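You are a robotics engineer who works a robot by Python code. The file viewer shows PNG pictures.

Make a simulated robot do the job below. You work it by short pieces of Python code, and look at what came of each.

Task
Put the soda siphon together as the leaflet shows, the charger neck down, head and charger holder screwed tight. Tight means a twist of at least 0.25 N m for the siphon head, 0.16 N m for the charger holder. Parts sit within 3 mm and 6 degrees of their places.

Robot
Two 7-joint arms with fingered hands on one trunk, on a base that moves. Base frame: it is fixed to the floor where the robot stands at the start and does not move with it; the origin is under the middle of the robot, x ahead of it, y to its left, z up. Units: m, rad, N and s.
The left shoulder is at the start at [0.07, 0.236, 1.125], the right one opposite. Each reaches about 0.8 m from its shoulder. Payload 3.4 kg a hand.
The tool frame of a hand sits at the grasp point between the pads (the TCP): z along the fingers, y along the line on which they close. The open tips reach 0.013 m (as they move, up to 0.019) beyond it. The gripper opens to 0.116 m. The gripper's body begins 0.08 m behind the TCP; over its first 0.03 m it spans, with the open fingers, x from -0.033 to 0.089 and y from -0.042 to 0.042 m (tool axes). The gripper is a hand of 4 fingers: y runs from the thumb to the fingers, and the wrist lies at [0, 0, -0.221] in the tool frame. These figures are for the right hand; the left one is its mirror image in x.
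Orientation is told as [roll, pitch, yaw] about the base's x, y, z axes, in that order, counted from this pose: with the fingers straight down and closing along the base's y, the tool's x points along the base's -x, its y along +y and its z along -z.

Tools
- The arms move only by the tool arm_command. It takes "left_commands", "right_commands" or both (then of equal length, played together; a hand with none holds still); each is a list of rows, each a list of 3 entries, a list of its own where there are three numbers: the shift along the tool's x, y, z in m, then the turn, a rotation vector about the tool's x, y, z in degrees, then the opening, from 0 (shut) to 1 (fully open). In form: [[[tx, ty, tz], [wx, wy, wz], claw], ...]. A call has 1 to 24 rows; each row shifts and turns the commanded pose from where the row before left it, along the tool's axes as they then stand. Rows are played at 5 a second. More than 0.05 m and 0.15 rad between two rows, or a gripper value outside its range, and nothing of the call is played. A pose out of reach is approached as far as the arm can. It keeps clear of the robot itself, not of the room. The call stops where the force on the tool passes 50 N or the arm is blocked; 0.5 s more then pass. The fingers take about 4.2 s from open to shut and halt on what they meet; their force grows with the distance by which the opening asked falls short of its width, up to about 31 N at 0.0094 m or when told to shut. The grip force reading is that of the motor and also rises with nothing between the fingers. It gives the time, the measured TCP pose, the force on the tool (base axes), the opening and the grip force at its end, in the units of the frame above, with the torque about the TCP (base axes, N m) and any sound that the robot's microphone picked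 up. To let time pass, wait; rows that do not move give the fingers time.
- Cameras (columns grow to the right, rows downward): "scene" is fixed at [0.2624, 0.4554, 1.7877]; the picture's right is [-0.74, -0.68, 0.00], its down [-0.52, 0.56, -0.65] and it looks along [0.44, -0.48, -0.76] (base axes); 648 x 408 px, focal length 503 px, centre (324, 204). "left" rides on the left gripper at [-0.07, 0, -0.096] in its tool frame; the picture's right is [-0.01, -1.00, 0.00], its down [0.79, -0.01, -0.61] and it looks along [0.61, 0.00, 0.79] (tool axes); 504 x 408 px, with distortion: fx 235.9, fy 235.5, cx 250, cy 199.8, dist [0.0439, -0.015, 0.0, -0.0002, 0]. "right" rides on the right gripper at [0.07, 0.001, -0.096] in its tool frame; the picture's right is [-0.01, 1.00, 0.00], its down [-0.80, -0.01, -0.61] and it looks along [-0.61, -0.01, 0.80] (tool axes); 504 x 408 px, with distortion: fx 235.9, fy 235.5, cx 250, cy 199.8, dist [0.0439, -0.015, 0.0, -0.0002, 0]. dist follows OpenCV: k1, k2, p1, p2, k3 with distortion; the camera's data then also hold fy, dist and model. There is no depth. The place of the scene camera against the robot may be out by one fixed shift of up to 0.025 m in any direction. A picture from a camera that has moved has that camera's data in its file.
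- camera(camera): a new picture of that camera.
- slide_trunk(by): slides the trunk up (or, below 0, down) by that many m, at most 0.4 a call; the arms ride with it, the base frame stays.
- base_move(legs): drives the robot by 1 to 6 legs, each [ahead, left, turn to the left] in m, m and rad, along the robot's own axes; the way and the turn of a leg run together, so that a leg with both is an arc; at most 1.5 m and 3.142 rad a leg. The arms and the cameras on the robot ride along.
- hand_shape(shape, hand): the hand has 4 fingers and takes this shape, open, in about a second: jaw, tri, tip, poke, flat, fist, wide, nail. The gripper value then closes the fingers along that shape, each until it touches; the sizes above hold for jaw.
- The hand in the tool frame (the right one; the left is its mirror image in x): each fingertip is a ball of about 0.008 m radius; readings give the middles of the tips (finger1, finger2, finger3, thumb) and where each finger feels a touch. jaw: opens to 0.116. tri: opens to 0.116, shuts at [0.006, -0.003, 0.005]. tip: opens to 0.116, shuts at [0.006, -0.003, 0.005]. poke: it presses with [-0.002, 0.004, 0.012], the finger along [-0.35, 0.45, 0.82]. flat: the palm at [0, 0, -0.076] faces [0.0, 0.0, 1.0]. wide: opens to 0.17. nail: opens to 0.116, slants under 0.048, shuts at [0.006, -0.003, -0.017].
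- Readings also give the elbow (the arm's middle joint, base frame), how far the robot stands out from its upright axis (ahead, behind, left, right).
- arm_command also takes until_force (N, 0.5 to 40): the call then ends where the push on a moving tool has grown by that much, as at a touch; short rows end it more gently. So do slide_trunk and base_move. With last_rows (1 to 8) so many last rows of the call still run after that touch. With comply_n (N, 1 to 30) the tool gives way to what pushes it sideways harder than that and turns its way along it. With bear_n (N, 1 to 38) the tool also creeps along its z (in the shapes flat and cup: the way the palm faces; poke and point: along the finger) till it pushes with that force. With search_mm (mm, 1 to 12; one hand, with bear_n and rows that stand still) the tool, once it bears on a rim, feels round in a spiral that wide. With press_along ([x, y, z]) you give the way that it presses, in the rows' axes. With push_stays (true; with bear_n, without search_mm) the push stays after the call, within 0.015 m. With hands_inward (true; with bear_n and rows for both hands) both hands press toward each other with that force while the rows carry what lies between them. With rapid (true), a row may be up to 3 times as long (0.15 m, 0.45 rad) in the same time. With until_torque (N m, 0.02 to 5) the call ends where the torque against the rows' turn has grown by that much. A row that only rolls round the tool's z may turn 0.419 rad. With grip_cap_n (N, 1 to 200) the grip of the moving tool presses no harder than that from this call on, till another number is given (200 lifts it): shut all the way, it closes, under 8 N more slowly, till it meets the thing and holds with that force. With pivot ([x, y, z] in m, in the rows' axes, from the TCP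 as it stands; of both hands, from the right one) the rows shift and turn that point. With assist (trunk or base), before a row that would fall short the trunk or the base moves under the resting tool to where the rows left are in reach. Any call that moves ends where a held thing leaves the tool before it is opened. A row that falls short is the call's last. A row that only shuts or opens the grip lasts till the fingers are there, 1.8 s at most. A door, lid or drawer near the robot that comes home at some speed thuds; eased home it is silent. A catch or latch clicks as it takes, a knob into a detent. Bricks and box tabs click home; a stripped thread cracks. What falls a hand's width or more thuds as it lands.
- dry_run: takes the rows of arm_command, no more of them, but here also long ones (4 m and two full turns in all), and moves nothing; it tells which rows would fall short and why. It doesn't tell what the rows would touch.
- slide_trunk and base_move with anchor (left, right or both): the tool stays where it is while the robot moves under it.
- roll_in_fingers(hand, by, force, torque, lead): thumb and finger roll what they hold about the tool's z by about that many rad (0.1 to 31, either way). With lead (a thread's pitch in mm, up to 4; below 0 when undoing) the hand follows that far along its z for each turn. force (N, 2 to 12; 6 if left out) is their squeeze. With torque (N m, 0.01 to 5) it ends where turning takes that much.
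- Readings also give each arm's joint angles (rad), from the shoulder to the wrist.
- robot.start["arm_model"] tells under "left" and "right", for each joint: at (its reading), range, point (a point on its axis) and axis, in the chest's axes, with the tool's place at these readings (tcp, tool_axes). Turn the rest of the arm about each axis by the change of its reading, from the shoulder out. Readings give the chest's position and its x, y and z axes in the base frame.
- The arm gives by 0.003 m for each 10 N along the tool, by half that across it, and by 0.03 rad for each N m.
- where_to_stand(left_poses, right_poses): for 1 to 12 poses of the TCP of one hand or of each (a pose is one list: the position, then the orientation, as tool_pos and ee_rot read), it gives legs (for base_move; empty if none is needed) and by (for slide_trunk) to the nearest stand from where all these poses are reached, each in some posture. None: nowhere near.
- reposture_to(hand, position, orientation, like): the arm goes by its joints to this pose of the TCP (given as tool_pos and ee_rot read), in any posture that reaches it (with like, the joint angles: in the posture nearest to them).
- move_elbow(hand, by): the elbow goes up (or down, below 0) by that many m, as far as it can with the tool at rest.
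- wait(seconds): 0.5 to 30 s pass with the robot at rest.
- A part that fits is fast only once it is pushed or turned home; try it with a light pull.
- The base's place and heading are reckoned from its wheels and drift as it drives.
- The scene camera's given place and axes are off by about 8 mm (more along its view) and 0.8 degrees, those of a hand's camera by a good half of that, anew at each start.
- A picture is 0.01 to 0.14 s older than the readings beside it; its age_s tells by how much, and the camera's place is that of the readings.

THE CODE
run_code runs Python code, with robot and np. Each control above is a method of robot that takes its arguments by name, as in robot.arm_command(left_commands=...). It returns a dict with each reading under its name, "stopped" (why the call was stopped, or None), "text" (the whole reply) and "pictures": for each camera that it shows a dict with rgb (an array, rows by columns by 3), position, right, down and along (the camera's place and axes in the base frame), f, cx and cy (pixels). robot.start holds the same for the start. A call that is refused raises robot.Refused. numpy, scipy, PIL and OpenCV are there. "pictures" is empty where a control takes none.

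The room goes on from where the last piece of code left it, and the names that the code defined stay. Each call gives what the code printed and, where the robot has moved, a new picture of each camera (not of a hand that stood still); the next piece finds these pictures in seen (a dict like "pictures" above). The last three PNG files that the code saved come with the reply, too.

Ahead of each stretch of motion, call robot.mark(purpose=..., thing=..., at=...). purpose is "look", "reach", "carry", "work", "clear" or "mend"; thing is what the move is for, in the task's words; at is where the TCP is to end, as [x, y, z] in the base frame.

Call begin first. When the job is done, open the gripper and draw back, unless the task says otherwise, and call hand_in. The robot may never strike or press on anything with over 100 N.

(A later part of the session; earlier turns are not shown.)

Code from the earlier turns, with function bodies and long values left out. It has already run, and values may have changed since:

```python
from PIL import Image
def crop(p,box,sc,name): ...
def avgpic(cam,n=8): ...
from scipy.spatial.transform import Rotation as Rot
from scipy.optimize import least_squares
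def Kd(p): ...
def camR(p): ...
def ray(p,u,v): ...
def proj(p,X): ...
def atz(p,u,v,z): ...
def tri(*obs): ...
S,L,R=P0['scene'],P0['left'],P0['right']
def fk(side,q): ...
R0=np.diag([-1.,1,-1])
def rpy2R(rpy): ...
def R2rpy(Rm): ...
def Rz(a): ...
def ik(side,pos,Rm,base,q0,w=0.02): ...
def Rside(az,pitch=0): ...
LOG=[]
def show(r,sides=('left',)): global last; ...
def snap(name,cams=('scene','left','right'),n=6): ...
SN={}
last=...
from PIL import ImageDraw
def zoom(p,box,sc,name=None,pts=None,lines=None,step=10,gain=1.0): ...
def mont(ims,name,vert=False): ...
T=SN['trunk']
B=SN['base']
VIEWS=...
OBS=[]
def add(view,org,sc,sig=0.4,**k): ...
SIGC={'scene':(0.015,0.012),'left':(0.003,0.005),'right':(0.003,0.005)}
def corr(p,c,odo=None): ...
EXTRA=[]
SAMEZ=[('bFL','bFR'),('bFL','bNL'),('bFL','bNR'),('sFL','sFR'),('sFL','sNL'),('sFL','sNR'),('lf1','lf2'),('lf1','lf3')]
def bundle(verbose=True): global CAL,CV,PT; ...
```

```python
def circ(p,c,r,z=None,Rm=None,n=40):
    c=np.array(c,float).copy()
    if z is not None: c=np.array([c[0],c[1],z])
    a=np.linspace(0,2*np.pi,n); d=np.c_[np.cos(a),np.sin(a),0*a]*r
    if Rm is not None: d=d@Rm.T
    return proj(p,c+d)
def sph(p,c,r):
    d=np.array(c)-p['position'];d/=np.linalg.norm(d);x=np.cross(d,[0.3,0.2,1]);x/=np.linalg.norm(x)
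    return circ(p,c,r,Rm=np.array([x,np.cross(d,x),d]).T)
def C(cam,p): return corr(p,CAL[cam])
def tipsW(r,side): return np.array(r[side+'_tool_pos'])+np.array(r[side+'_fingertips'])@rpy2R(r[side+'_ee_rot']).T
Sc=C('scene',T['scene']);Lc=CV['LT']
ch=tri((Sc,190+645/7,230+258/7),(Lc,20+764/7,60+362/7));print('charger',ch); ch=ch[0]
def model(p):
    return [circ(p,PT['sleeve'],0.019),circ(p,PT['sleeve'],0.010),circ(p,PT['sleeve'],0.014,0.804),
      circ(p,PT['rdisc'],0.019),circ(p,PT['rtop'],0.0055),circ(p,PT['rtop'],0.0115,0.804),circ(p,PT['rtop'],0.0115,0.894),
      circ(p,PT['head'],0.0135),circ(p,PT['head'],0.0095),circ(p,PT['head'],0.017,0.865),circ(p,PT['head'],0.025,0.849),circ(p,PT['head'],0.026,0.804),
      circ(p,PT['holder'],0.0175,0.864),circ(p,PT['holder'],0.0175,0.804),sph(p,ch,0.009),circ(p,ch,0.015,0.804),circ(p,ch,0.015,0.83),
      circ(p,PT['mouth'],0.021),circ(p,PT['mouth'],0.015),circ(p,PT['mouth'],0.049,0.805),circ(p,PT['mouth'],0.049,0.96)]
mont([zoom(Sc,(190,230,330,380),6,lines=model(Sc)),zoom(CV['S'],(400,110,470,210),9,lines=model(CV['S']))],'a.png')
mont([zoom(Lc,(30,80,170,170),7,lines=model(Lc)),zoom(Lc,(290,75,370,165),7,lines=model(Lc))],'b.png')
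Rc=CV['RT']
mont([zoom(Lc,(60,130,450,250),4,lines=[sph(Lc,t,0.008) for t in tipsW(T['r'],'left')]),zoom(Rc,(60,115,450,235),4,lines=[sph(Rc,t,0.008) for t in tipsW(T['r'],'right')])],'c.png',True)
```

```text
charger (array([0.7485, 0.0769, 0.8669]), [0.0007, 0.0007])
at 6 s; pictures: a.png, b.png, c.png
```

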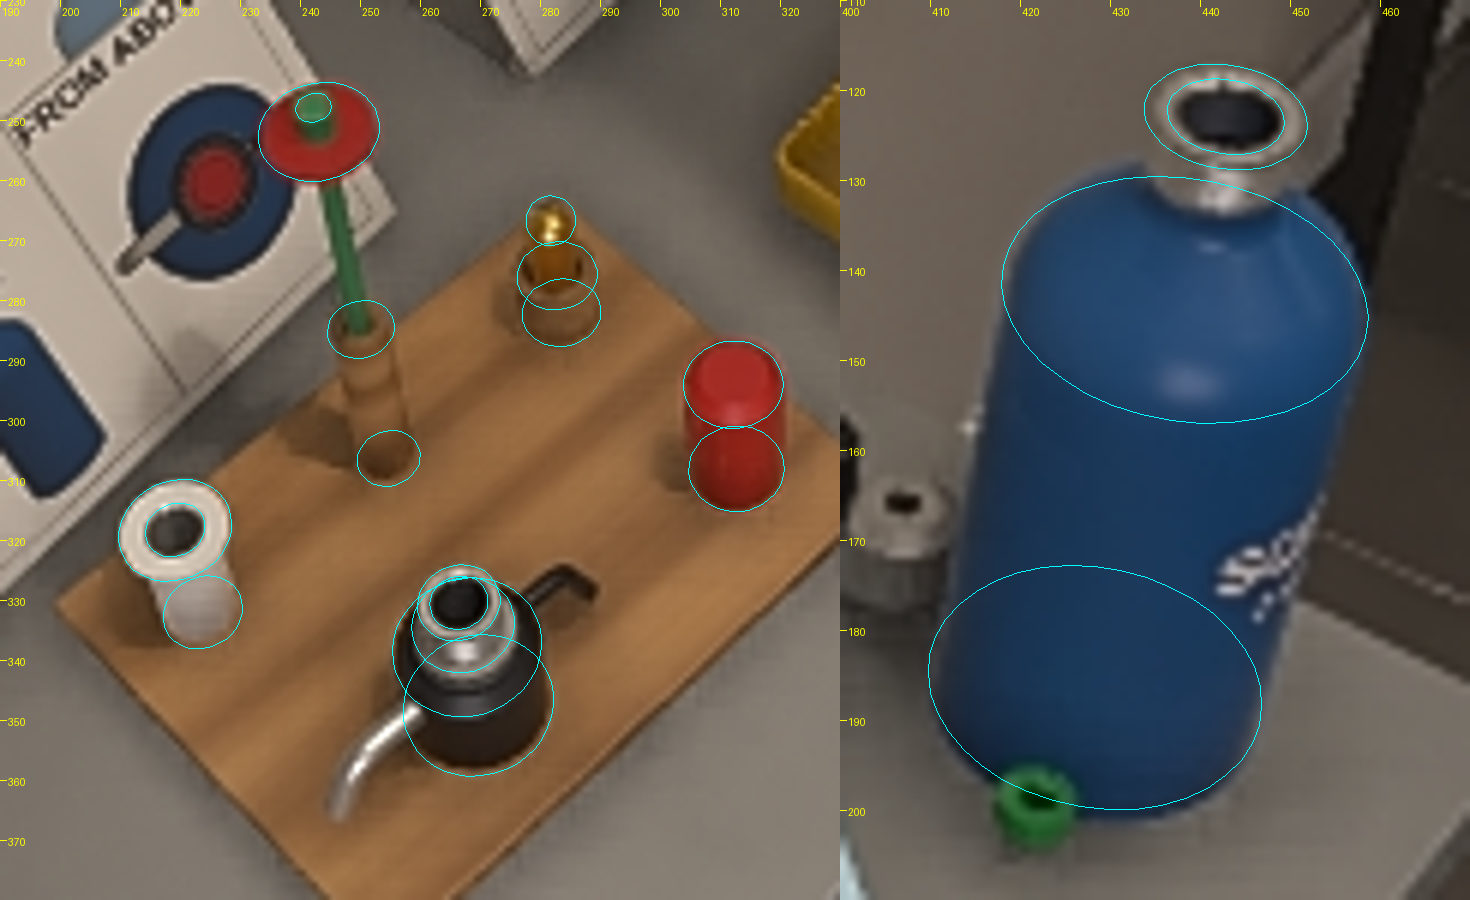

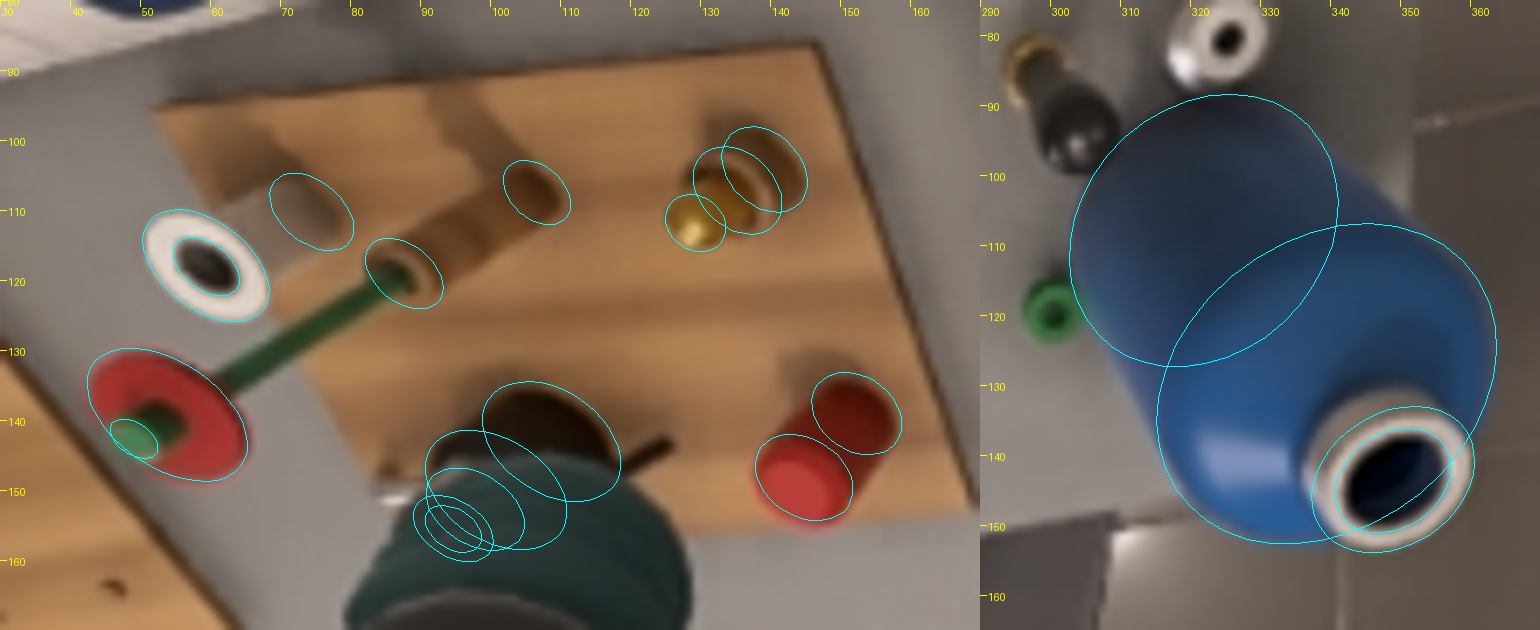

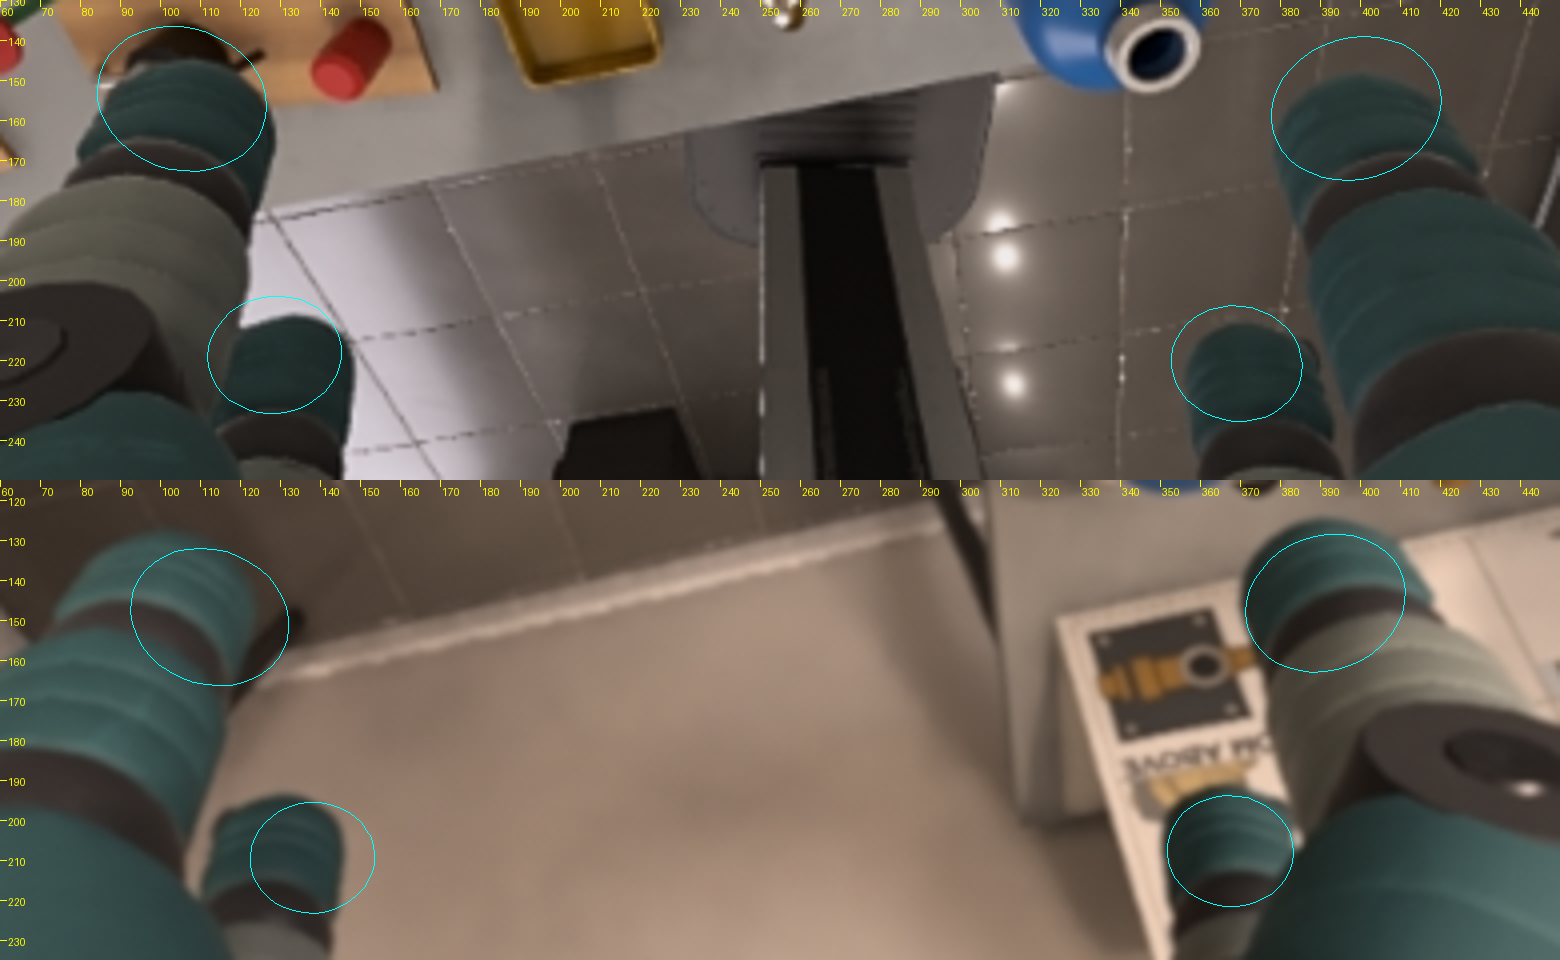

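```python
TIPO={'LT':((60,130),0,'left',{0:[(195,60),(262,105),(240,72),(150,68)],1:[(295,315),(350,360),(335,328)],3:[(1355,75),(1275,140),(1298,95),(1410,88)],2:[(1240,322),(1186,375),(1200,340)]}),
      'RT':((60,115),480,'right',{3:[(165,533),(252,610),(225,557),(110,548)],2:[(285,795),(343,845),(328,810)],0:[(1322,518),(1241,600),(1265,545),(1380,535)],1:[(1220,790),(1162,840),(1178,805)]})}
DZ=0
def tipres(cal,pts,cv):
    out=[]
    for v,(org,yo,side,d) in TIPO.items():
        W=tipsW(T['r'],side)+[0,0,DZ]
        for i,l in d.items():
            for X,Y in l:
                o,r_=ray(cv[v],org[0]+X/4,org[1]+(Y-yo)/4)
                out.append((np.linalg.norm(np.cross(W[i]-o,r_))-0.008)/0.001)
    return out
EXTRA[:]=[tipres]
for DZ in [0,0.002,0.004]:
    print('DZ',DZ);bundle(False);print(np.round(tipres(CAL,PT,CV),1))
robot.mark(purpose='reach',thing='white sleeve (measuring tube)',at=[0.755,0.249,0.855])
r=robot.hand_shape(shape='tri',hand='left');show(r);print(r['left_fingertips'])
```

```text
DZ 0
cost 21.50802553144365 n 138 odo [-0.0018  0.0026  0.0008]
scene [-0.0137 -0.001  -0.0036  0.0046  0.0009  0.0045] [0.004  0.0045 0.004  0.0038 0.0036 0.003 ]
left [-0.0027 -0.0059  0.0015  0.0011 -0.0003 -0.0026] [0.0006 0.0005 0.0008 0.0027 0.0027 0.0025]
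right [ 0.0004  0.0021  0.0002 -0.0086  0.0011  0.0044] [0.0006 0.0006 0.0007 0.0025 0.0023 0.0024]
  res ('R0', 'bNL') [ 1.14 -0.44]
[-0.2 -1.  -0.1 -0.1  0.6 -0.1  0.8 -0.8  0.3  0.1 -1.   0.9 -1.   0.1 -0.  -0.3 -0.1  0.1  0.2 -0.7  0.1  0.  -0.1 -0.  -0.2 -0.2 -0.2  0.1]
DZ 0.002
cost 21.30253331177944 n 138 odo [-0.0018  0.0026  0.0007]
scene [-0.0136 -0.0021 -0.0049  0.0047  0.0009  0.0044] [0.004  0.0045 0.004  0.0038 0.0036 0.003 ]
left [-0.0027 -0.0047  0.0001  0.0011 -0.0002 -0.0026] [0.0006 0.0005 0.0008 0.0027 0.0027 0.0025]
right [ 0.0004  0.0033 -0.0013 -0.0086  0.0012  0.0043] [0.0006 0.0006 0.0007 0.0025 0.0023 0.0024]
  res ('R0', 'bNL') [ 1.14 -0.43]
[-0.3 -1.  -0.  -0.2  0.7 -0.   0.8 -0.8  0.3  0.2 -1.1  1.  -1.   0.1 -0.1 -0.2 -0.1  0.   0.2 -0.6  0.1  0.  -0.1  0.  -0.2 -0.1 -0.2  0.1]
DZ 0.004
cost 21.794436475929423 n 138 odo [-0.0018  0.0025  0.0007]
scene [-0.0136 -0.0033 -0.0062  0.0048  0.0009  0.0043] [0.004  0.0045 0.004  0.0038 0.0036 0.003 ]
left [-0.0027 -0.0035 -0.0014  0.0012 -0.0001 -0.0027] [0.0006 0.0005 0.0008 0.0027 0.0027 0.0025]
right [ 0.0005  0.0045 -0.0028 -0.0086  0.0012  0.0042] [0.0006 0.0006 0.0007 0.0025 0.0023 0.0024]
  res ('R0', 'bNL') [ 1.14 -0.43]
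[-0.3 -0.9 -0.  -0.2  0.7  0.   0.9 -0.8  0.4  0.2 -1.1  1.  -0.9  0.2 -0.1 -0.2 -0.  -0.   0.2 -0.6  0.2  0.  -0.1  0.  -0.2 -0.1 -0.2  0.1]
t 6.5 stopped None
left [0.8177, -0.2243, 1.3532] [0.002, 0.003, -0.148] F [0.7, 0.1, 0.8] T [0.0, 0.05, 0.0] w 0.1159 gf 0.1 q [2.089, 0.021, -1.641, 0.447, -1.283, 2.009, -1.098]
[[-0.0189, 0.0657, 0.0053], [0.0189, 0.0665, 0.0046], [0.0197, -0.0654, 0.0055], [-0.0193, -0.0662, 0.0053]]
at 6 s; pictures: scene
```

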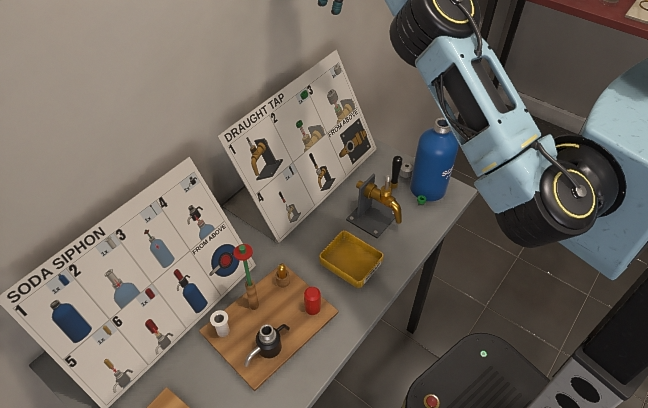

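```python
DZ=0.002;bundle()
from scipy.spatial.transform import Slerp
def pose(side,r=None):
    r=r or last; return np.array(r[side+'_tool_pos']),rpy2R(r[side+'_ee_rot'])
def Rd(yaw_deg): return Rz(np.radians(yaw_deg))@R0
def rounded(pts,rad):
    pts=[np.array(p,float) for p in pts]; out=[pts[0]]
    for i in range(1,len(pts)-1):
        a,b,c=pts[i-1:i+2]; la,lc=np.linalg.norm(a-b),np.linalg.norm(c-b)
        rr=rad[i-1] if hasattr(rad,'__len__') else rad
        ra=min(rr,la*(1 if i==1 else .5)); rc=min(rr,lc*(1 if i==len(pts)-2 else .5))
        p0=b+(a-b)/la*ra;p2=b+(c-b)/lc*rc
        out+=[(1-t)**2*p0+2*t*(1-t)*b+t*t*p2 for t in np.linspace(0,1,12)]
    out.append(pts[-1]); return np.array(out)
CLAW={'left':1.0,'right':1.0}
def plan(side,way,R1=None,claw=None,n=None,rad=0.06,step=0.04,rspan=(0,1),start=None):
    p0,Ra=start or pose(side); R1=Ra if R1 is None else R1
    c0=CLAW[side]; c1=c0 if claw is None else claw
    P=rounded([p0]+list(way),rad); s_=np.r_[0,np.cumsum(np.linalg.norm(np.diff(P,axis=0),axis=1))]
    ang=Rot.from_matrix(Ra.T@R1).magnitude()/(rspan[1]-rspan[0])
    def prof(n):
        w=np.minimum(np.minimum(np.arange(n)+.7,n-np.arange(n)-.3),2.7); return np.cumsum(w)/w.sum(),w.max()/w.sum()
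    if n is None:
        n=1
        while prof(n)[1]*s_[-1]>step or prof(n)[1]*ang>0.14: n+=1
    sl=Slerp([0,1],Rot.from_matrix([Ra,R1])); poses=[]
    for t in np.clip(prof(n)[0],0,1):
        p=np.array([np.interp(t*s_[-1],s_,P[:,k]) for k in range(3)])
        poses.append((p,sl(np.clip((t-rspan[0])/(rspan[1]-rspan[0]),0,1)).as_matrix(),c0+(c1-c0)*min(1,t*1.3)))
    rows=[];p,Rm=p0,Ra
    for q,Rq,c in poses:
        rows.append([(Rm.T@(q-p)).tolist(),np.degrees(Rot.from_matrix(Rm.T@Rq).as_rotvec()).tolist(),float(c)]);p,Rm=q,Rq
    plan.poses=poses
    return rows
def run(left=None,right=None,quiet=False,**k):
    global last
    a={}
    if left: a['left_commands']=left
    if right: a['right_commands']=right
    r=robot.arm_command(**a,**k)
    if left: CLAW['left']=left[-1][2]
    if right: CLAW['right']=right[-1][2]
    last=r; LOG.append(r['text'])
    if not quiet: show(r,[s_ for s_,v in (('left',left),('right',right)) if v])
    known=('clock','left_tool','left_ee','left_ft','left_wrist','left_grip','left_shape','left_fingertips','left_joint','left_elbow','right_tool','right_ee','right_ft','right_wrist','right_grip','right_shape','right_fingertips','right_joint','right_elbow','trunk travel','robot x','stands out','chest')
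    for ln in r['text'].split('\n'):
        if not ln.startswith(known): print('  >>',ln)
    return r
def still(side,n,claw=None): return [[[0,0,0],[0,0,0],CLAW[side] if claw is None else claw] for i in range(n)]
AZ=0.8
RR=Rside(AZ)@Rz(np.pi); print(RR)
BOT=PT['mouth'].copy()
pre=np.r_[BOT[:2]-0.095*RR[:2,2],0.925]
rl=plan('left',[(0.76,0.25,1.22),(0.757,0.252,0.95)],Rd(75),claw=0.6,n=22,rad=0.15)
PL=plan.poses
rr=plan('right',[(0.56,-0.55,1.02),pre],RR,n=22,rad=0.15)
print(robot.dry_run(left_commands=rl,right_commands=rr)['text'])
base=(0.242,-0.2527,-0.147,1.305)
q=np.array(last['right_joint angles'])
for p,Rm,c in plan.poses[::2]+plan.poses[-1:]:
    q,e,mg=ik('right',p,Rm,base,q,w=0.005); print(p,q.round(2),round(e,4))
mont([zoom(S,(500,0,648,200),4),zoom(B['scene'],(450,0,648,200),4)],'a.png')
```

```text
cost 21.30253331177944 n 138 odo [-0.0018  0.0026  0.0007]
scene [-0.0136 -0.0021 -0.0049  0.0047  0.0009  0.0044] [0.004  0.0045 0.004  0.0038 0.0036 0.003 ]
left [-0.0027 -0.0047  0.0001  0.0011 -0.0002 -0.0026] [0.0006 0.0005 0.0008 0.0027 0.0027 0.0025]
right [ 0.0004  0.0033 -0.0013 -0.0086  0.0012  0.0043] [0.0006 0.0006 0.0007 0.0025 0.0023 0.0024]
bFL [0.7993 0.2837 0.8053] [0.0022 0.0026 0.0021]
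bFR [0.7902 0.0422 0.8053] [0.0018 0.002  0.0022]
bNL [0.6192 0.2897 0.8053] [0.0022 0.0025 0.0021]
bNR [0.6106 0.049  0.8053] [0.0018 0.0019 0.0021]
green [ 0.6606 -0.334   0.8154] [0.0014 0.0013 0.0021]
head [0.6613 0.2081 0.882 ] [0.0019 0.0023 0.002 ]
holder [0.6575 0.0813 0.8714] [0.0018 0.0019 0.0022]
lf1 [0.8338 0.0882 0.8039] [0.0018 0.0021 0.002 ]
lf2 [0.8395 0.0072 0.8039] [0.0017 0.0019 0.002 ]
lf3 [ 0.8712 -0.4141  0.8039] [0.0015 0.0014 0.002 ]
mouth [ 0.6776 -0.3901  1.0238] [0.0009 0.0009 0.0011]
nut [ 0.7508 -0.3878  0.835 ] [0.0013 0.0014 0.0024]
rdisc [0.7552 0.1638 1.0125] [0.0017 0.002  0.0017]
rtop [0.7547 0.1642 1.0259] [0.0016 0.002  0.0016]
sFL [ 0.7586 -0.17    0.8066] [0.0014 0.0014 0.0019]
sFR [ 0.7648 -0.2507  0.8067] [0.0014 0.0013 0.0019]
sNL [ 0.6862 -0.1757  0.8066] [0.0015 0.0014 0.0019]
sNR [ 0.6922 -0.2556  0.8066] [0.0014 0.0013 0.0019]
sleeve [0.7584 0.2499 0.8666] [0.002  0.0024 0.0022]
stem [ 0.6969 -0.2155  0.9666] [0.0011 0.001  0.0014]
tcR [ 0.5766 -0.4756  0.7953] [0.0014 0.0012 0.0023]
  res ('R0', 'bNL') [ 1.14 -0.43]
[[ 0.     -0.7174  0.6967]
 [-0.      0.6967  0.7174]
 [-1.     -0.      0.    ]]
right hand would fall short: row 9, 10, 11, 12, 13, 14, 15, 16, 17, 18, 19, 20, 21 (row 9: joint 4 at its end (1 is at the shoulder); short by 0.008 m and 0.035 rad; another posture of the arm reaches the last pose; with assist the robot looks for a place from which the rows are in reach)
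left fingertips at the last pose, as now bent (base frame): [[0.697, 0.288, 0.944], [0.687, 0.252, 0.944], [0.814, 0.218, 0.944], [0.824, 0.254, 0.944]]
right fingertips at the last pose, as now bent (base frame): [[0.567, -0.407, 0.907], [0.567, -0.407, 0.945], [0.662, -0.499, 0.945], [0.662, -0.499, 0.907]]
[ 0.5852 -0.5962  1.3567] [-0.16  2.31  0.63  1.72 -0.77  1.75  2.1 ] 0.0
[ 0.5823 -0.5909  1.318 ] [-0.02  2.19  0.5   1.94 -0.83  1.56  2.09] 0.0
[ 0.5788 -0.5844  1.2706] [ 0.23  2.04  0.22  2.18 -0.95  1.34  2.07] 0.0
[ 0.5752 -0.5779  1.2231] [ 0.65  1.95 -0.3   2.39 -1.12  1.12  2.  ] 0.0
[ 0.5717 -0.5713  1.1757] [ 0.99  1.99 -0.86  2.51 -1.25  0.85  1.83] 0.0037
[ 0.5694 -0.5632  1.1285] [ 0.6   2.15 -0.9   2.51 -0.9   0.33  1.22] 0.0136
[ 0.5703 -0.5509  1.0821] [ 0.74  2.01 -1.34  2.51 -0.64  0.09  0.57] 0.0036
[ 0.5751 -0.5339  1.0375] [ 0.19  1.85 -1.09  2.39 -1.87 -0.34  1.57] 0.0
[ 0.5838 -0.5122  0.9957] [ 0.06  1.58 -1.06  2.17 -2.12 -0.48  1.58] 0.0
[ 0.5964 -0.4862  0.9574] [ 0.52  1.33 -1.59  1.92 -2.25 -0.68  1.56] 0.0
[ 0.6093 -0.4622  0.9293] [ 0.62  1.11 -1.75  1.67 -2.28 -0.88  1.53] 0.0
[ 0.6114 -0.4583  0.925 ] [ 0.63  1.07 -1.77  1.63 -2.28 -0.91  1.53] 0.0
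at 6 s; pictures: scene, a.png
```

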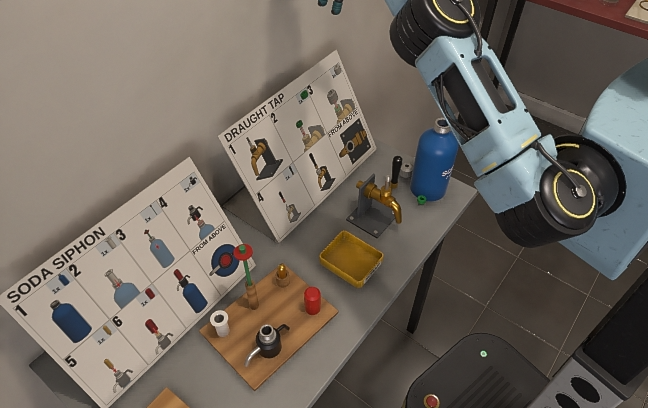

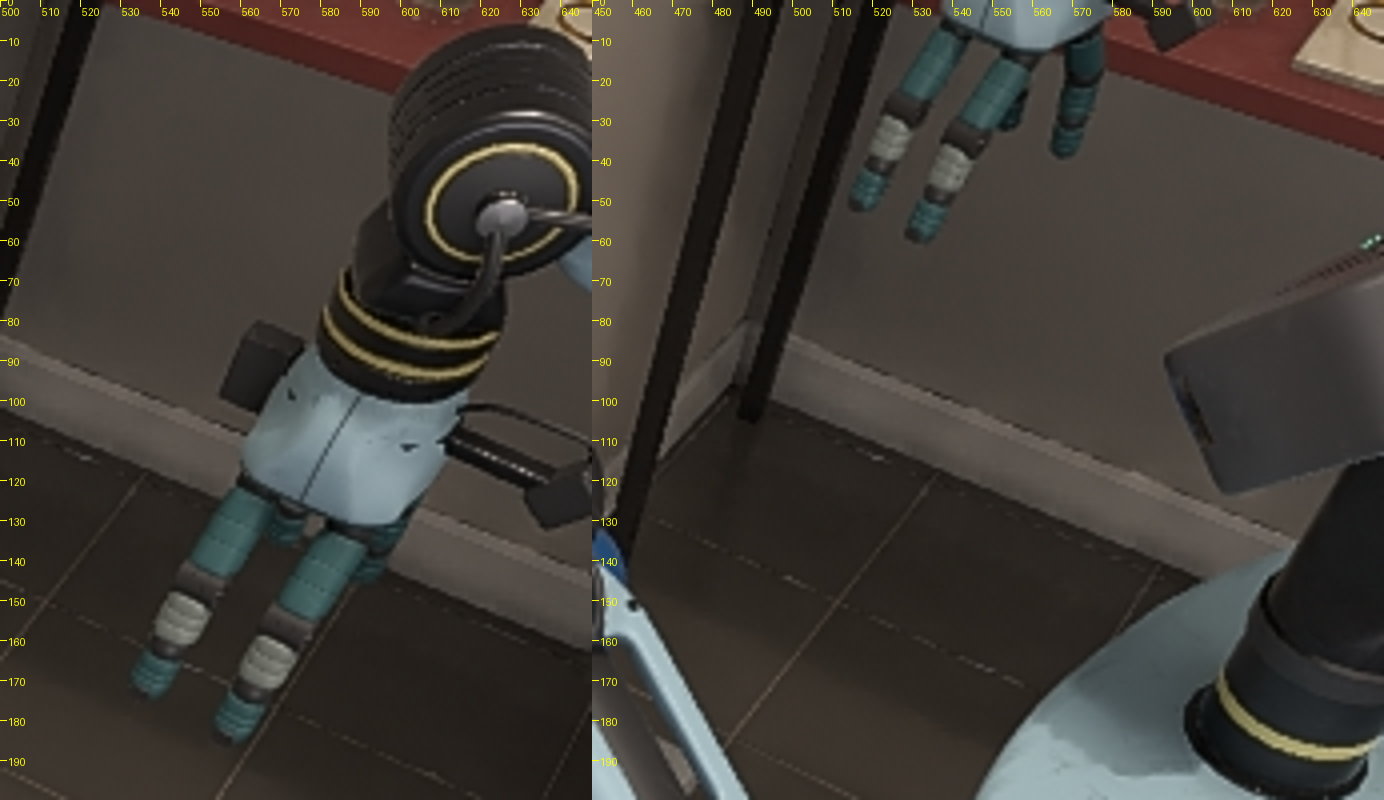

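```python
for AZ in [0.5,0.8,1.0]:
  RR=Rside(AZ)@Rz(np.pi)
  pre=np.r_[BOT[:2]-0.095*RR[:2,2],0.925]
  for mid,rs in [((0.62,-0.60,0.97),(0.1,1)),((0.57,-0.58,0.94),(0.2,0.95)),((0.66,-0.62,1.05),(0,1))]:
    rr=plan('right',[mid,pre],RR,n=23,rad=0.2,rspan=rs)
    print(AZ,mid,robot.dry_run(right_commands=rr)['text'].split('\n')[0][:200])
    q=np.array(last['right_joint angles']);Q=[]
    for p,Rm,c in plan.poses:
        q,e,mg=ik('right',p,Rm,base,q,w=0.005);Q.append(q)
    Q=np.array(Q);print('   ',Q[-1].round(2),'min|q6|',np.abs(Q[:,5]).min().round(2),'max q4',Q[:,3].max().round(2), 'max turn',max(np.linalg.norm(np.radians(a[1])) for a in rr))
```

```text
0.5 (0.62, -0.6, 0.97) every row is in reach
    [ 0.22  1.03 -1.45  1.81 -1.95 -0.88  1.04] min|q6| 0.03 max q4 2.49 max turn 0.08957440641519673
0.5 (0.57, -0.58, 0.94) right hand would fall short: row 11, 12, 13, 14, 15, 16, 17, 18, 19, 20, 21, 22 (row 11: joint 4 at its end (1 is at the shoulder); short by 0.022 m and 0.087 rad; another posture of the arm reaches t
    [ 0.22  1.03 -1.45  1.81 -1.95 -0.88  1.04] min|q6| 0.08 max q4 2.51 max turn 0.10748928769823614
0.5 (0.66, -0.62, 1.05) every row is in reach
    [ 0.22  1.03 -1.45  1.81 -1.95 -0.88  1.04] min|q6| 0.04 max q4 2.44 max turn 0.08061696577367708
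0.8 (0.62, -0.6, 0.97) every row is in reach
    [-0.    1.   -0.94  1.63  0.32  0.74 -1.28] min|q6| 0.1 max q4 2.39 max turn 0.09537667124164496
0.8 (0.57, -0.58, 0.94) every row is in reach
    [-0.    1.   -0.94  1.63  0.32  0.74 -1.28] min|q6| 0.07 max q4 2.5 max turn 0.11445200548997417
0.8 (0.66, -0.62, 1.05) every row is in reach
    [-0.    1.   -0.94  1.63  0.32  0.74 -1.28] min|q6| 0.12 max q4 2.32 max turn 0.0858390041174805
1.0 (0.62, -0.6, 0.97) every row is in reach
    [ 0.12  0.94 -0.91  1.43 -0.04  0.92 -0.91] min|q6| 0.31 max q4 2.33 max turn 0.10016018136005973
1.0 (0.57, -0.58, 0.94) every row is in reach
    [ 0.12  0.94 -0.91  1.43 -0.04  0.92 -0.91] min|q6| 0.26 max q4 2.44 max turn 0.12019221763207173
1.0 (0.66, -0.62, 1.05) every row is in reach
    [ 0.12  0.94 -0.91  1.43 -0.04  0.92 -0.91] min|q6| 0.34 max q4 2.23 max turn 0.09014416322405408
at 6 s; pictures: scene
```

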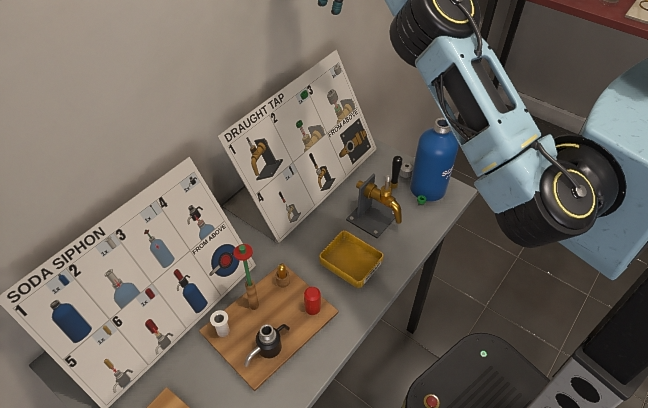

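```python
AZ=1.0;RR=Rside(AZ)@Rz(np.pi)
pre=np.r_[BOT[:2]-0.10*RR[:2,2],0.925]
rl=plan('left',[(0.758,0.262,1.25),(0.758,0.253,0.94)],Rd(-10),claw=0.5,n=23,rad=0.15)
rr=plan('right',[(0.62,-0.61,0.98),pre],RR,n=23,rad=0.2,rspan=(0.05,1))
t=robot.dry_run(left_commands=rl,right_commands=rr)['text'];print(t)
if t.startswith('every'):
    robot.mark(purpose='reach',thing='white sleeve (left hand) and bottle (right hand)',at=[0.758,0.25,0.86])
    r=run(rl,rr);print(r['left_fingertips'])
    d=snap('overSleeve')
    zoom(d['left'],(0,0,504,408),2.5,'a.png',step=50);zoom(d['right'],(0,0,504,408),2.5,'b.png',step=50)
```

```text
every row is in reach
left fingertips at the last pose, as now bent (base frame): [[0.787, 0.315, 0.933], [0.749, 0.322, 0.933], [0.727, 0.192, 0.933], [0.764, 0.185, 0.933]]
right fingertips at the last pose, as now bent (base frame): [[0.57, -0.433, 0.906], [0.57, -0.433, 0.944], [0.681, -0.505, 0.944], [0.681, -0.505, 0.906]]
t 12.2 stopped None
left [0.759, 0.2543, 0.9382] [0.0, -0.004, -0.173] F [-0.1, -0.2, 0.3] T [-0.01, 0.01, 0.03] w 0.0586 gf 0.1 q [1.616, 1.281, -2.152, 1.133, -1.309, 1.089, -1.812]
right [0.6238, -0.4731, 0.9256] [-0.389, -1.568, 1.386] F [-0.4, 0.5, 0.2] T [0.0, -0.03, 0.01] w 0.116 gf 0.1 q [0.852, 1.016, -1.95, 1.449, 0.661, 1.031, -1.335]
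  >> left joints allow a turn about the tool's z of: [1.047, -4.887]
  >> right joints allow a turn about the tool's z of: [4.538, -2.618]
[[-0.0193, 0.0374, 0.0057], [0.0184, 0.0377, 0.0054], [0.0192, -0.0383, 0.0055], [-0.0186, -0.0367, 0.0041]]
at 12 s; pictures: scene, right, left, a.png, b.png
```

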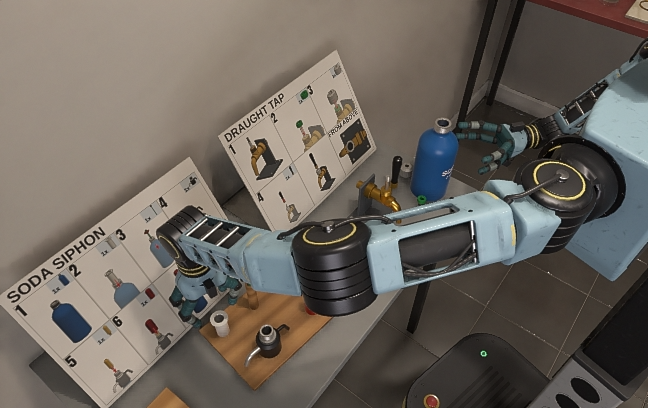

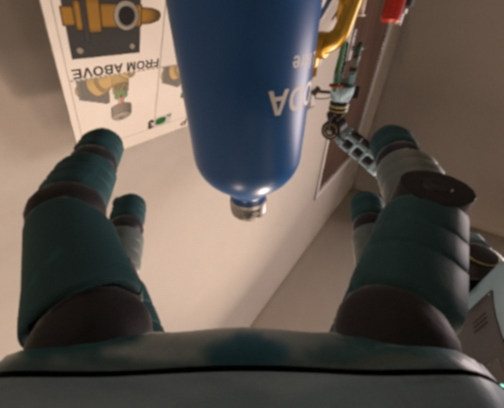

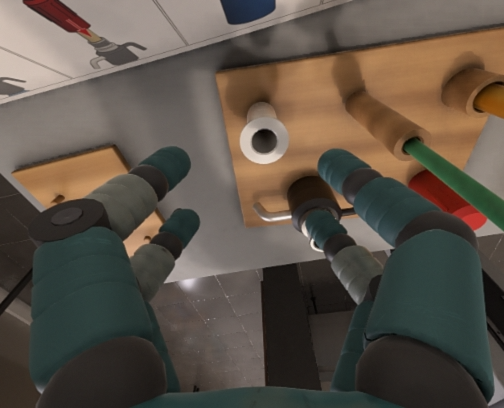

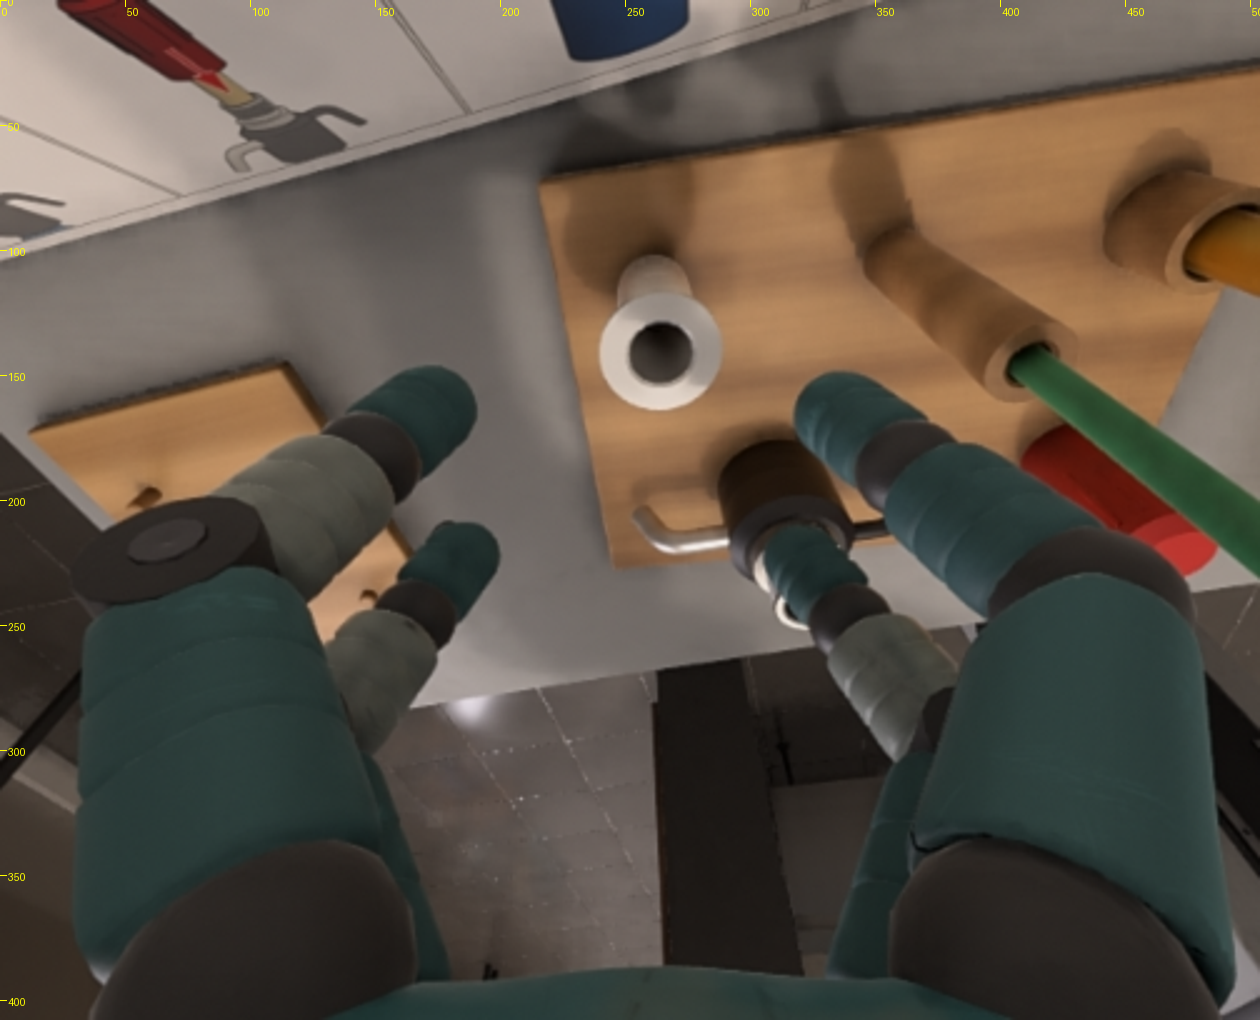

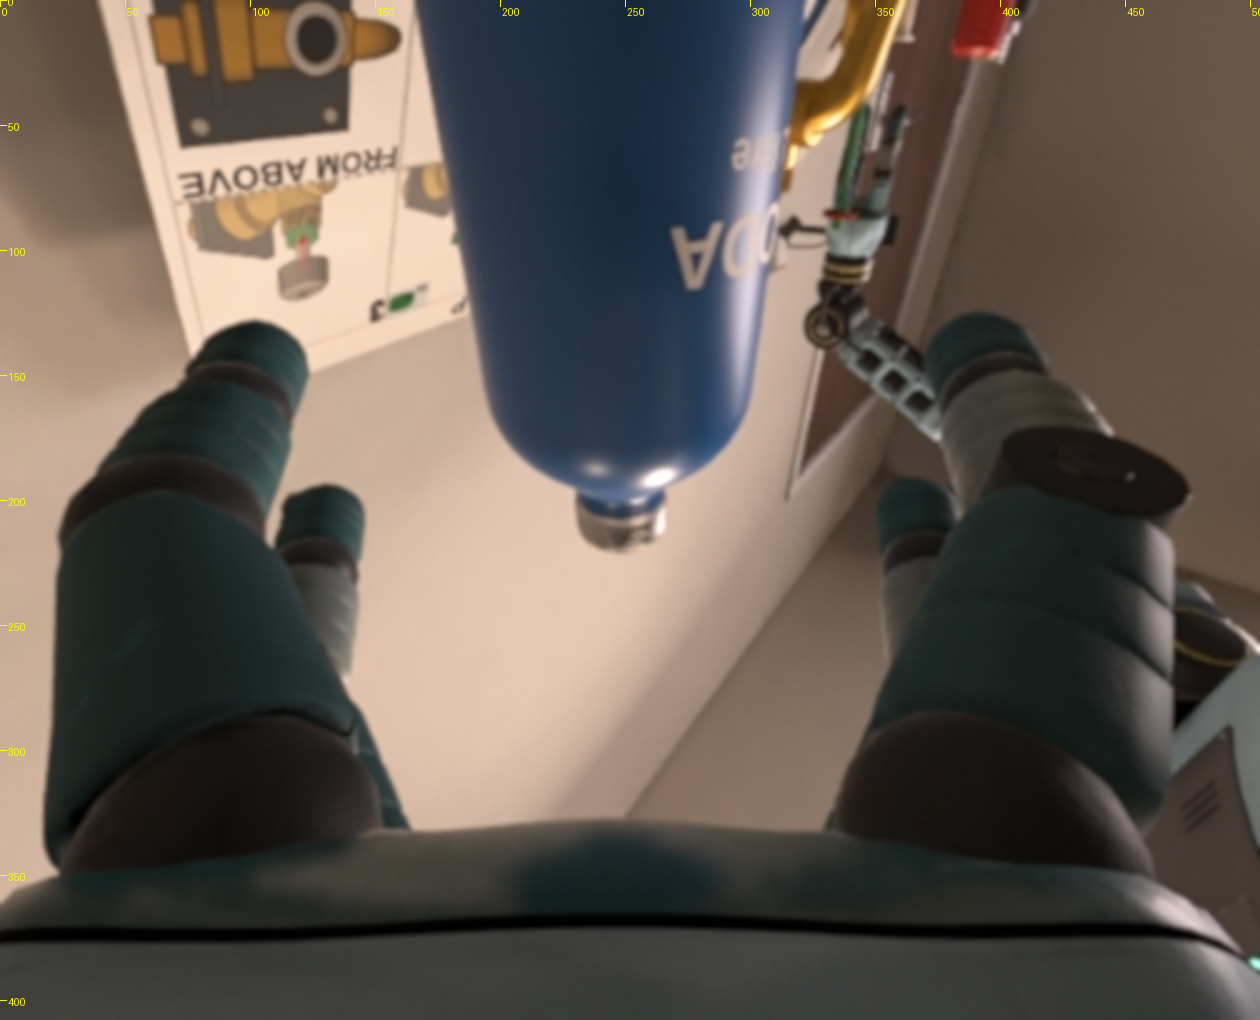

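```python
from scipy.ndimage import map_coordinates, gaussian_filter
def edges(p,curve,w=3,closed=False):
    curve=np.array(curve); t=np.gradient(curve,axis=0); t/=np.linalg.norm(t,axis=1)[:,None]; nrm=np.c_[t[:,1],-t[:,0]]
    s_=np.arange(-w,w+.01,0.1); out=[];st=[]
    img=p['rgb'].astype(float)
    Pts=curve[:,None,:]+s_[None,:,None]*nrm[:,None,:]
    val=np.stack([map_coordinates(img[...,k],[Pts[...,1]-.5,Pts[...,0]-.5],order=3,mode='nearest') for k in range(3)],-1)
    g=np.linalg.norm(np.gradient(gaussian_filter(val,(0,4,0),mode='nearest'),axis=1),axis=2)
    i=g.argmax(1); ok=(i>3)&(i<len(s_)-4)
    return Pts[np.arange(len(i)),i][ok]
def arc(p,c,r,a0=0,a1=360,n=40):
    a=np.radians(np.linspace(a0,a1,n)); return proj(p,np.array(c)+np.c_[np.cos(a),np.sin(a),0*a]*r)
def fitcirc(p,c,r,arcs=((0,360),),w=3,fixr=False):
    c=np.array(c,float).copy()
    for it,ww in enumerate([w,min(w,2),1.5]):
        E=np.vstack([edges(p,arc(p,c,r,*a),ww) for a in arcs])
        X=np.array([atz(p,u,v,c[2])[:2] for u,v in E])
        s_=least_squares(lambda x:np.linalg.norm(X-x[:2],axis=1)-(r if fixr else x[2]),np.r_[c[:2],r],loss='cauchy',f_scale=0.0003)
        c[:2]=s_.x[:2]; r=r if fixr else s_.x[2]
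    fitcirc.E=E
    return c,round(r,5),round(float(np.median(np.abs(s_.fun))),5)
d=SN['overSleeve'];p=C('left',d['left'])
c0=atz(p,661/2.5,352/2.5,PT['sleeve'][2])
f1=fitcirc(p,c0,0.019);E1=fitcirc.E;f2=fitcirc(p,c0,0.010);print(f1,f2)
for v in ['S','LT']:
    print(v,'sleeve',fitcirc(CV[v],PT['sleeve'],0.019,w=1.5),'mouth',fitcirc(CV[v],PT['mouth'],0.015,w=1.5),'disc',fitcirc(CV[v],PT['rdisc'],0.019,w=1.5))
print('RT',fitcirc(CV['RT'],PT['mouth'],0.015,w=1.5),fitcirc(CV['RB'],PT['mouth'],0.015,w=2))
VIEWS['L1']=('left',d['left']);VIEWS['R1']=('right',d['right'])
OBS.append(('L1','sleeve',*proj(p,f2[0]),0.3))
add('L1',(0,0),2.5,0.6,bFL=(540,185),bNL=(614,567))
add('R1',(0,0),2.5,0.6,rdisc=(841,215),holder=(974,53))
bundle()
p=C('left',d['left']);pr=C('right',d['right'])
zoom(p,(210,30,504,260),5,'a.png',lines=model(p))
zoom(pr,(170,140,330,240),7,'b.png',lines=[circ(pr,PT['mouth'],0.0205),circ(pr,PT['mouth'],0.049,0.95),circ(pr,PT['mouth'],0.049,0.96)])
```

```text
(array([0.7569, 0.2458, 0.8666]), np.float64(0.01835), 7e-05) (array([0.7573, 0.2458, 0.8666]), np.float64(0.00953), 7e-05)
S sleeve (array([0.7584, 0.2502, 0.8666]), np.float64(0.01834), 0.00021) mouth (array([ 0.6767, -0.3904,  1.0238]), np.float64(0.01323), 0.0003) disc (array([0.7547, 0.1642, 1.0125]), np.float64(0.01863), 0.00041)
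LT sleeve (array([0.7579, 0.2501, 0.8666]), np.float64(0.01811), 3e-05) mouth (array([ 0.6774, -0.3908,  1.0238]), np.float64(0.01335), 0.00016) disc (array([0.755 , 0.1627, 1.0125]), np.float64(0.01863), 0.0004)
RT (array([ 0.6788, -0.3896,  1.0238]), np.float64(0.01269), 0.00014) (array([ 0.6782, -0.3897,  1.0238]), np.float64(0.01267), 0.00012)
cost 24.594507504854903 n 148 odo [-0.0009  0.0008  0.001 ]
scene [-0.0138 -0.0033  0.0015  0.0051  0.0031  0.0034] [0.0036 0.004  0.0021 0.0035 0.0033 0.0022]
left [-0.003  -0.0047  0.0004 -0.0015  0.0031 -0.0016] [0.0006 0.0005 0.0008 0.0019 0.0016 0.0017]
right [ 0.0005  0.0034 -0.0014 -0.0083  0.0012  0.0038] [0.0006 0.0006 0.0007 0.0022 0.0019 0.0018]
bFL [0.7974 0.2789 0.8083] [0.0008 0.0009 0.0012]
bFR [0.7887 0.039  0.8083] [0.0011 0.0012 0.0012]
bNL [0.6182 0.2853 0.8082] [0.0011 0.001  0.0012]
bNR [0.6101 0.0461 0.8083] [0.001  0.001  0.0012]
green [ 0.6598 -0.3351  0.818 ] [0.0011 0.001  0.0016]
head [0.6605 0.2042 0.8839] [0.0011 0.0011 0.0015]
holder [0.6567 0.0784 0.8744] [0.0009 0.001  0.0012]
lf1 [0.8319 0.0849 0.8063] [0.001  0.001  0.0013]
lf2 [0.8376 0.0044 0.8063] [0.0011 0.0011 0.0013]
lf3 [ 0.8695 -0.4147  0.8063] [0.0012 0.0011 0.0013]
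mouth [ 0.677  -0.3908  1.025 ] [0.0008 0.0007 0.0009]
nut [ 0.7497 -0.3887  0.8372] [0.0011 0.0011 0.002 ]
rdisc [0.754  0.1607 1.0138] [0.0009 0.001  0.0012]
rtop [0.7537 0.161  1.0271] [0.0009 0.001  0.0011]
sFL [ 0.7573 -0.1718  0.8091] [0.0009 0.0009 0.0012]
sFR [ 0.7635 -0.252   0.8091] [0.001  0.0009 0.0012]
sNL [ 0.6852 -0.1775  0.8091] [0.001  0.0009 0.0012]
sNR [ 0.6912 -0.257   0.8091] [0.001  0.0009 0.0012]
sleeve [0.7573 0.2457 0.8683] [0.0008 0.0007 0.0012]
stem [ 0.6962 -0.2166  0.9681] [0.0008 0.0007 0.001 ]
tcR [ 0.5762 -0.4761  0.798 ] [0.0011 0.0009 0.0019]
  res ('LB', 'head') [-0.11  0.85]
  res ('R0', 'bNL') [ 1.25 -0.3 ]
at 12 s; pictures: a.png, b.png
```

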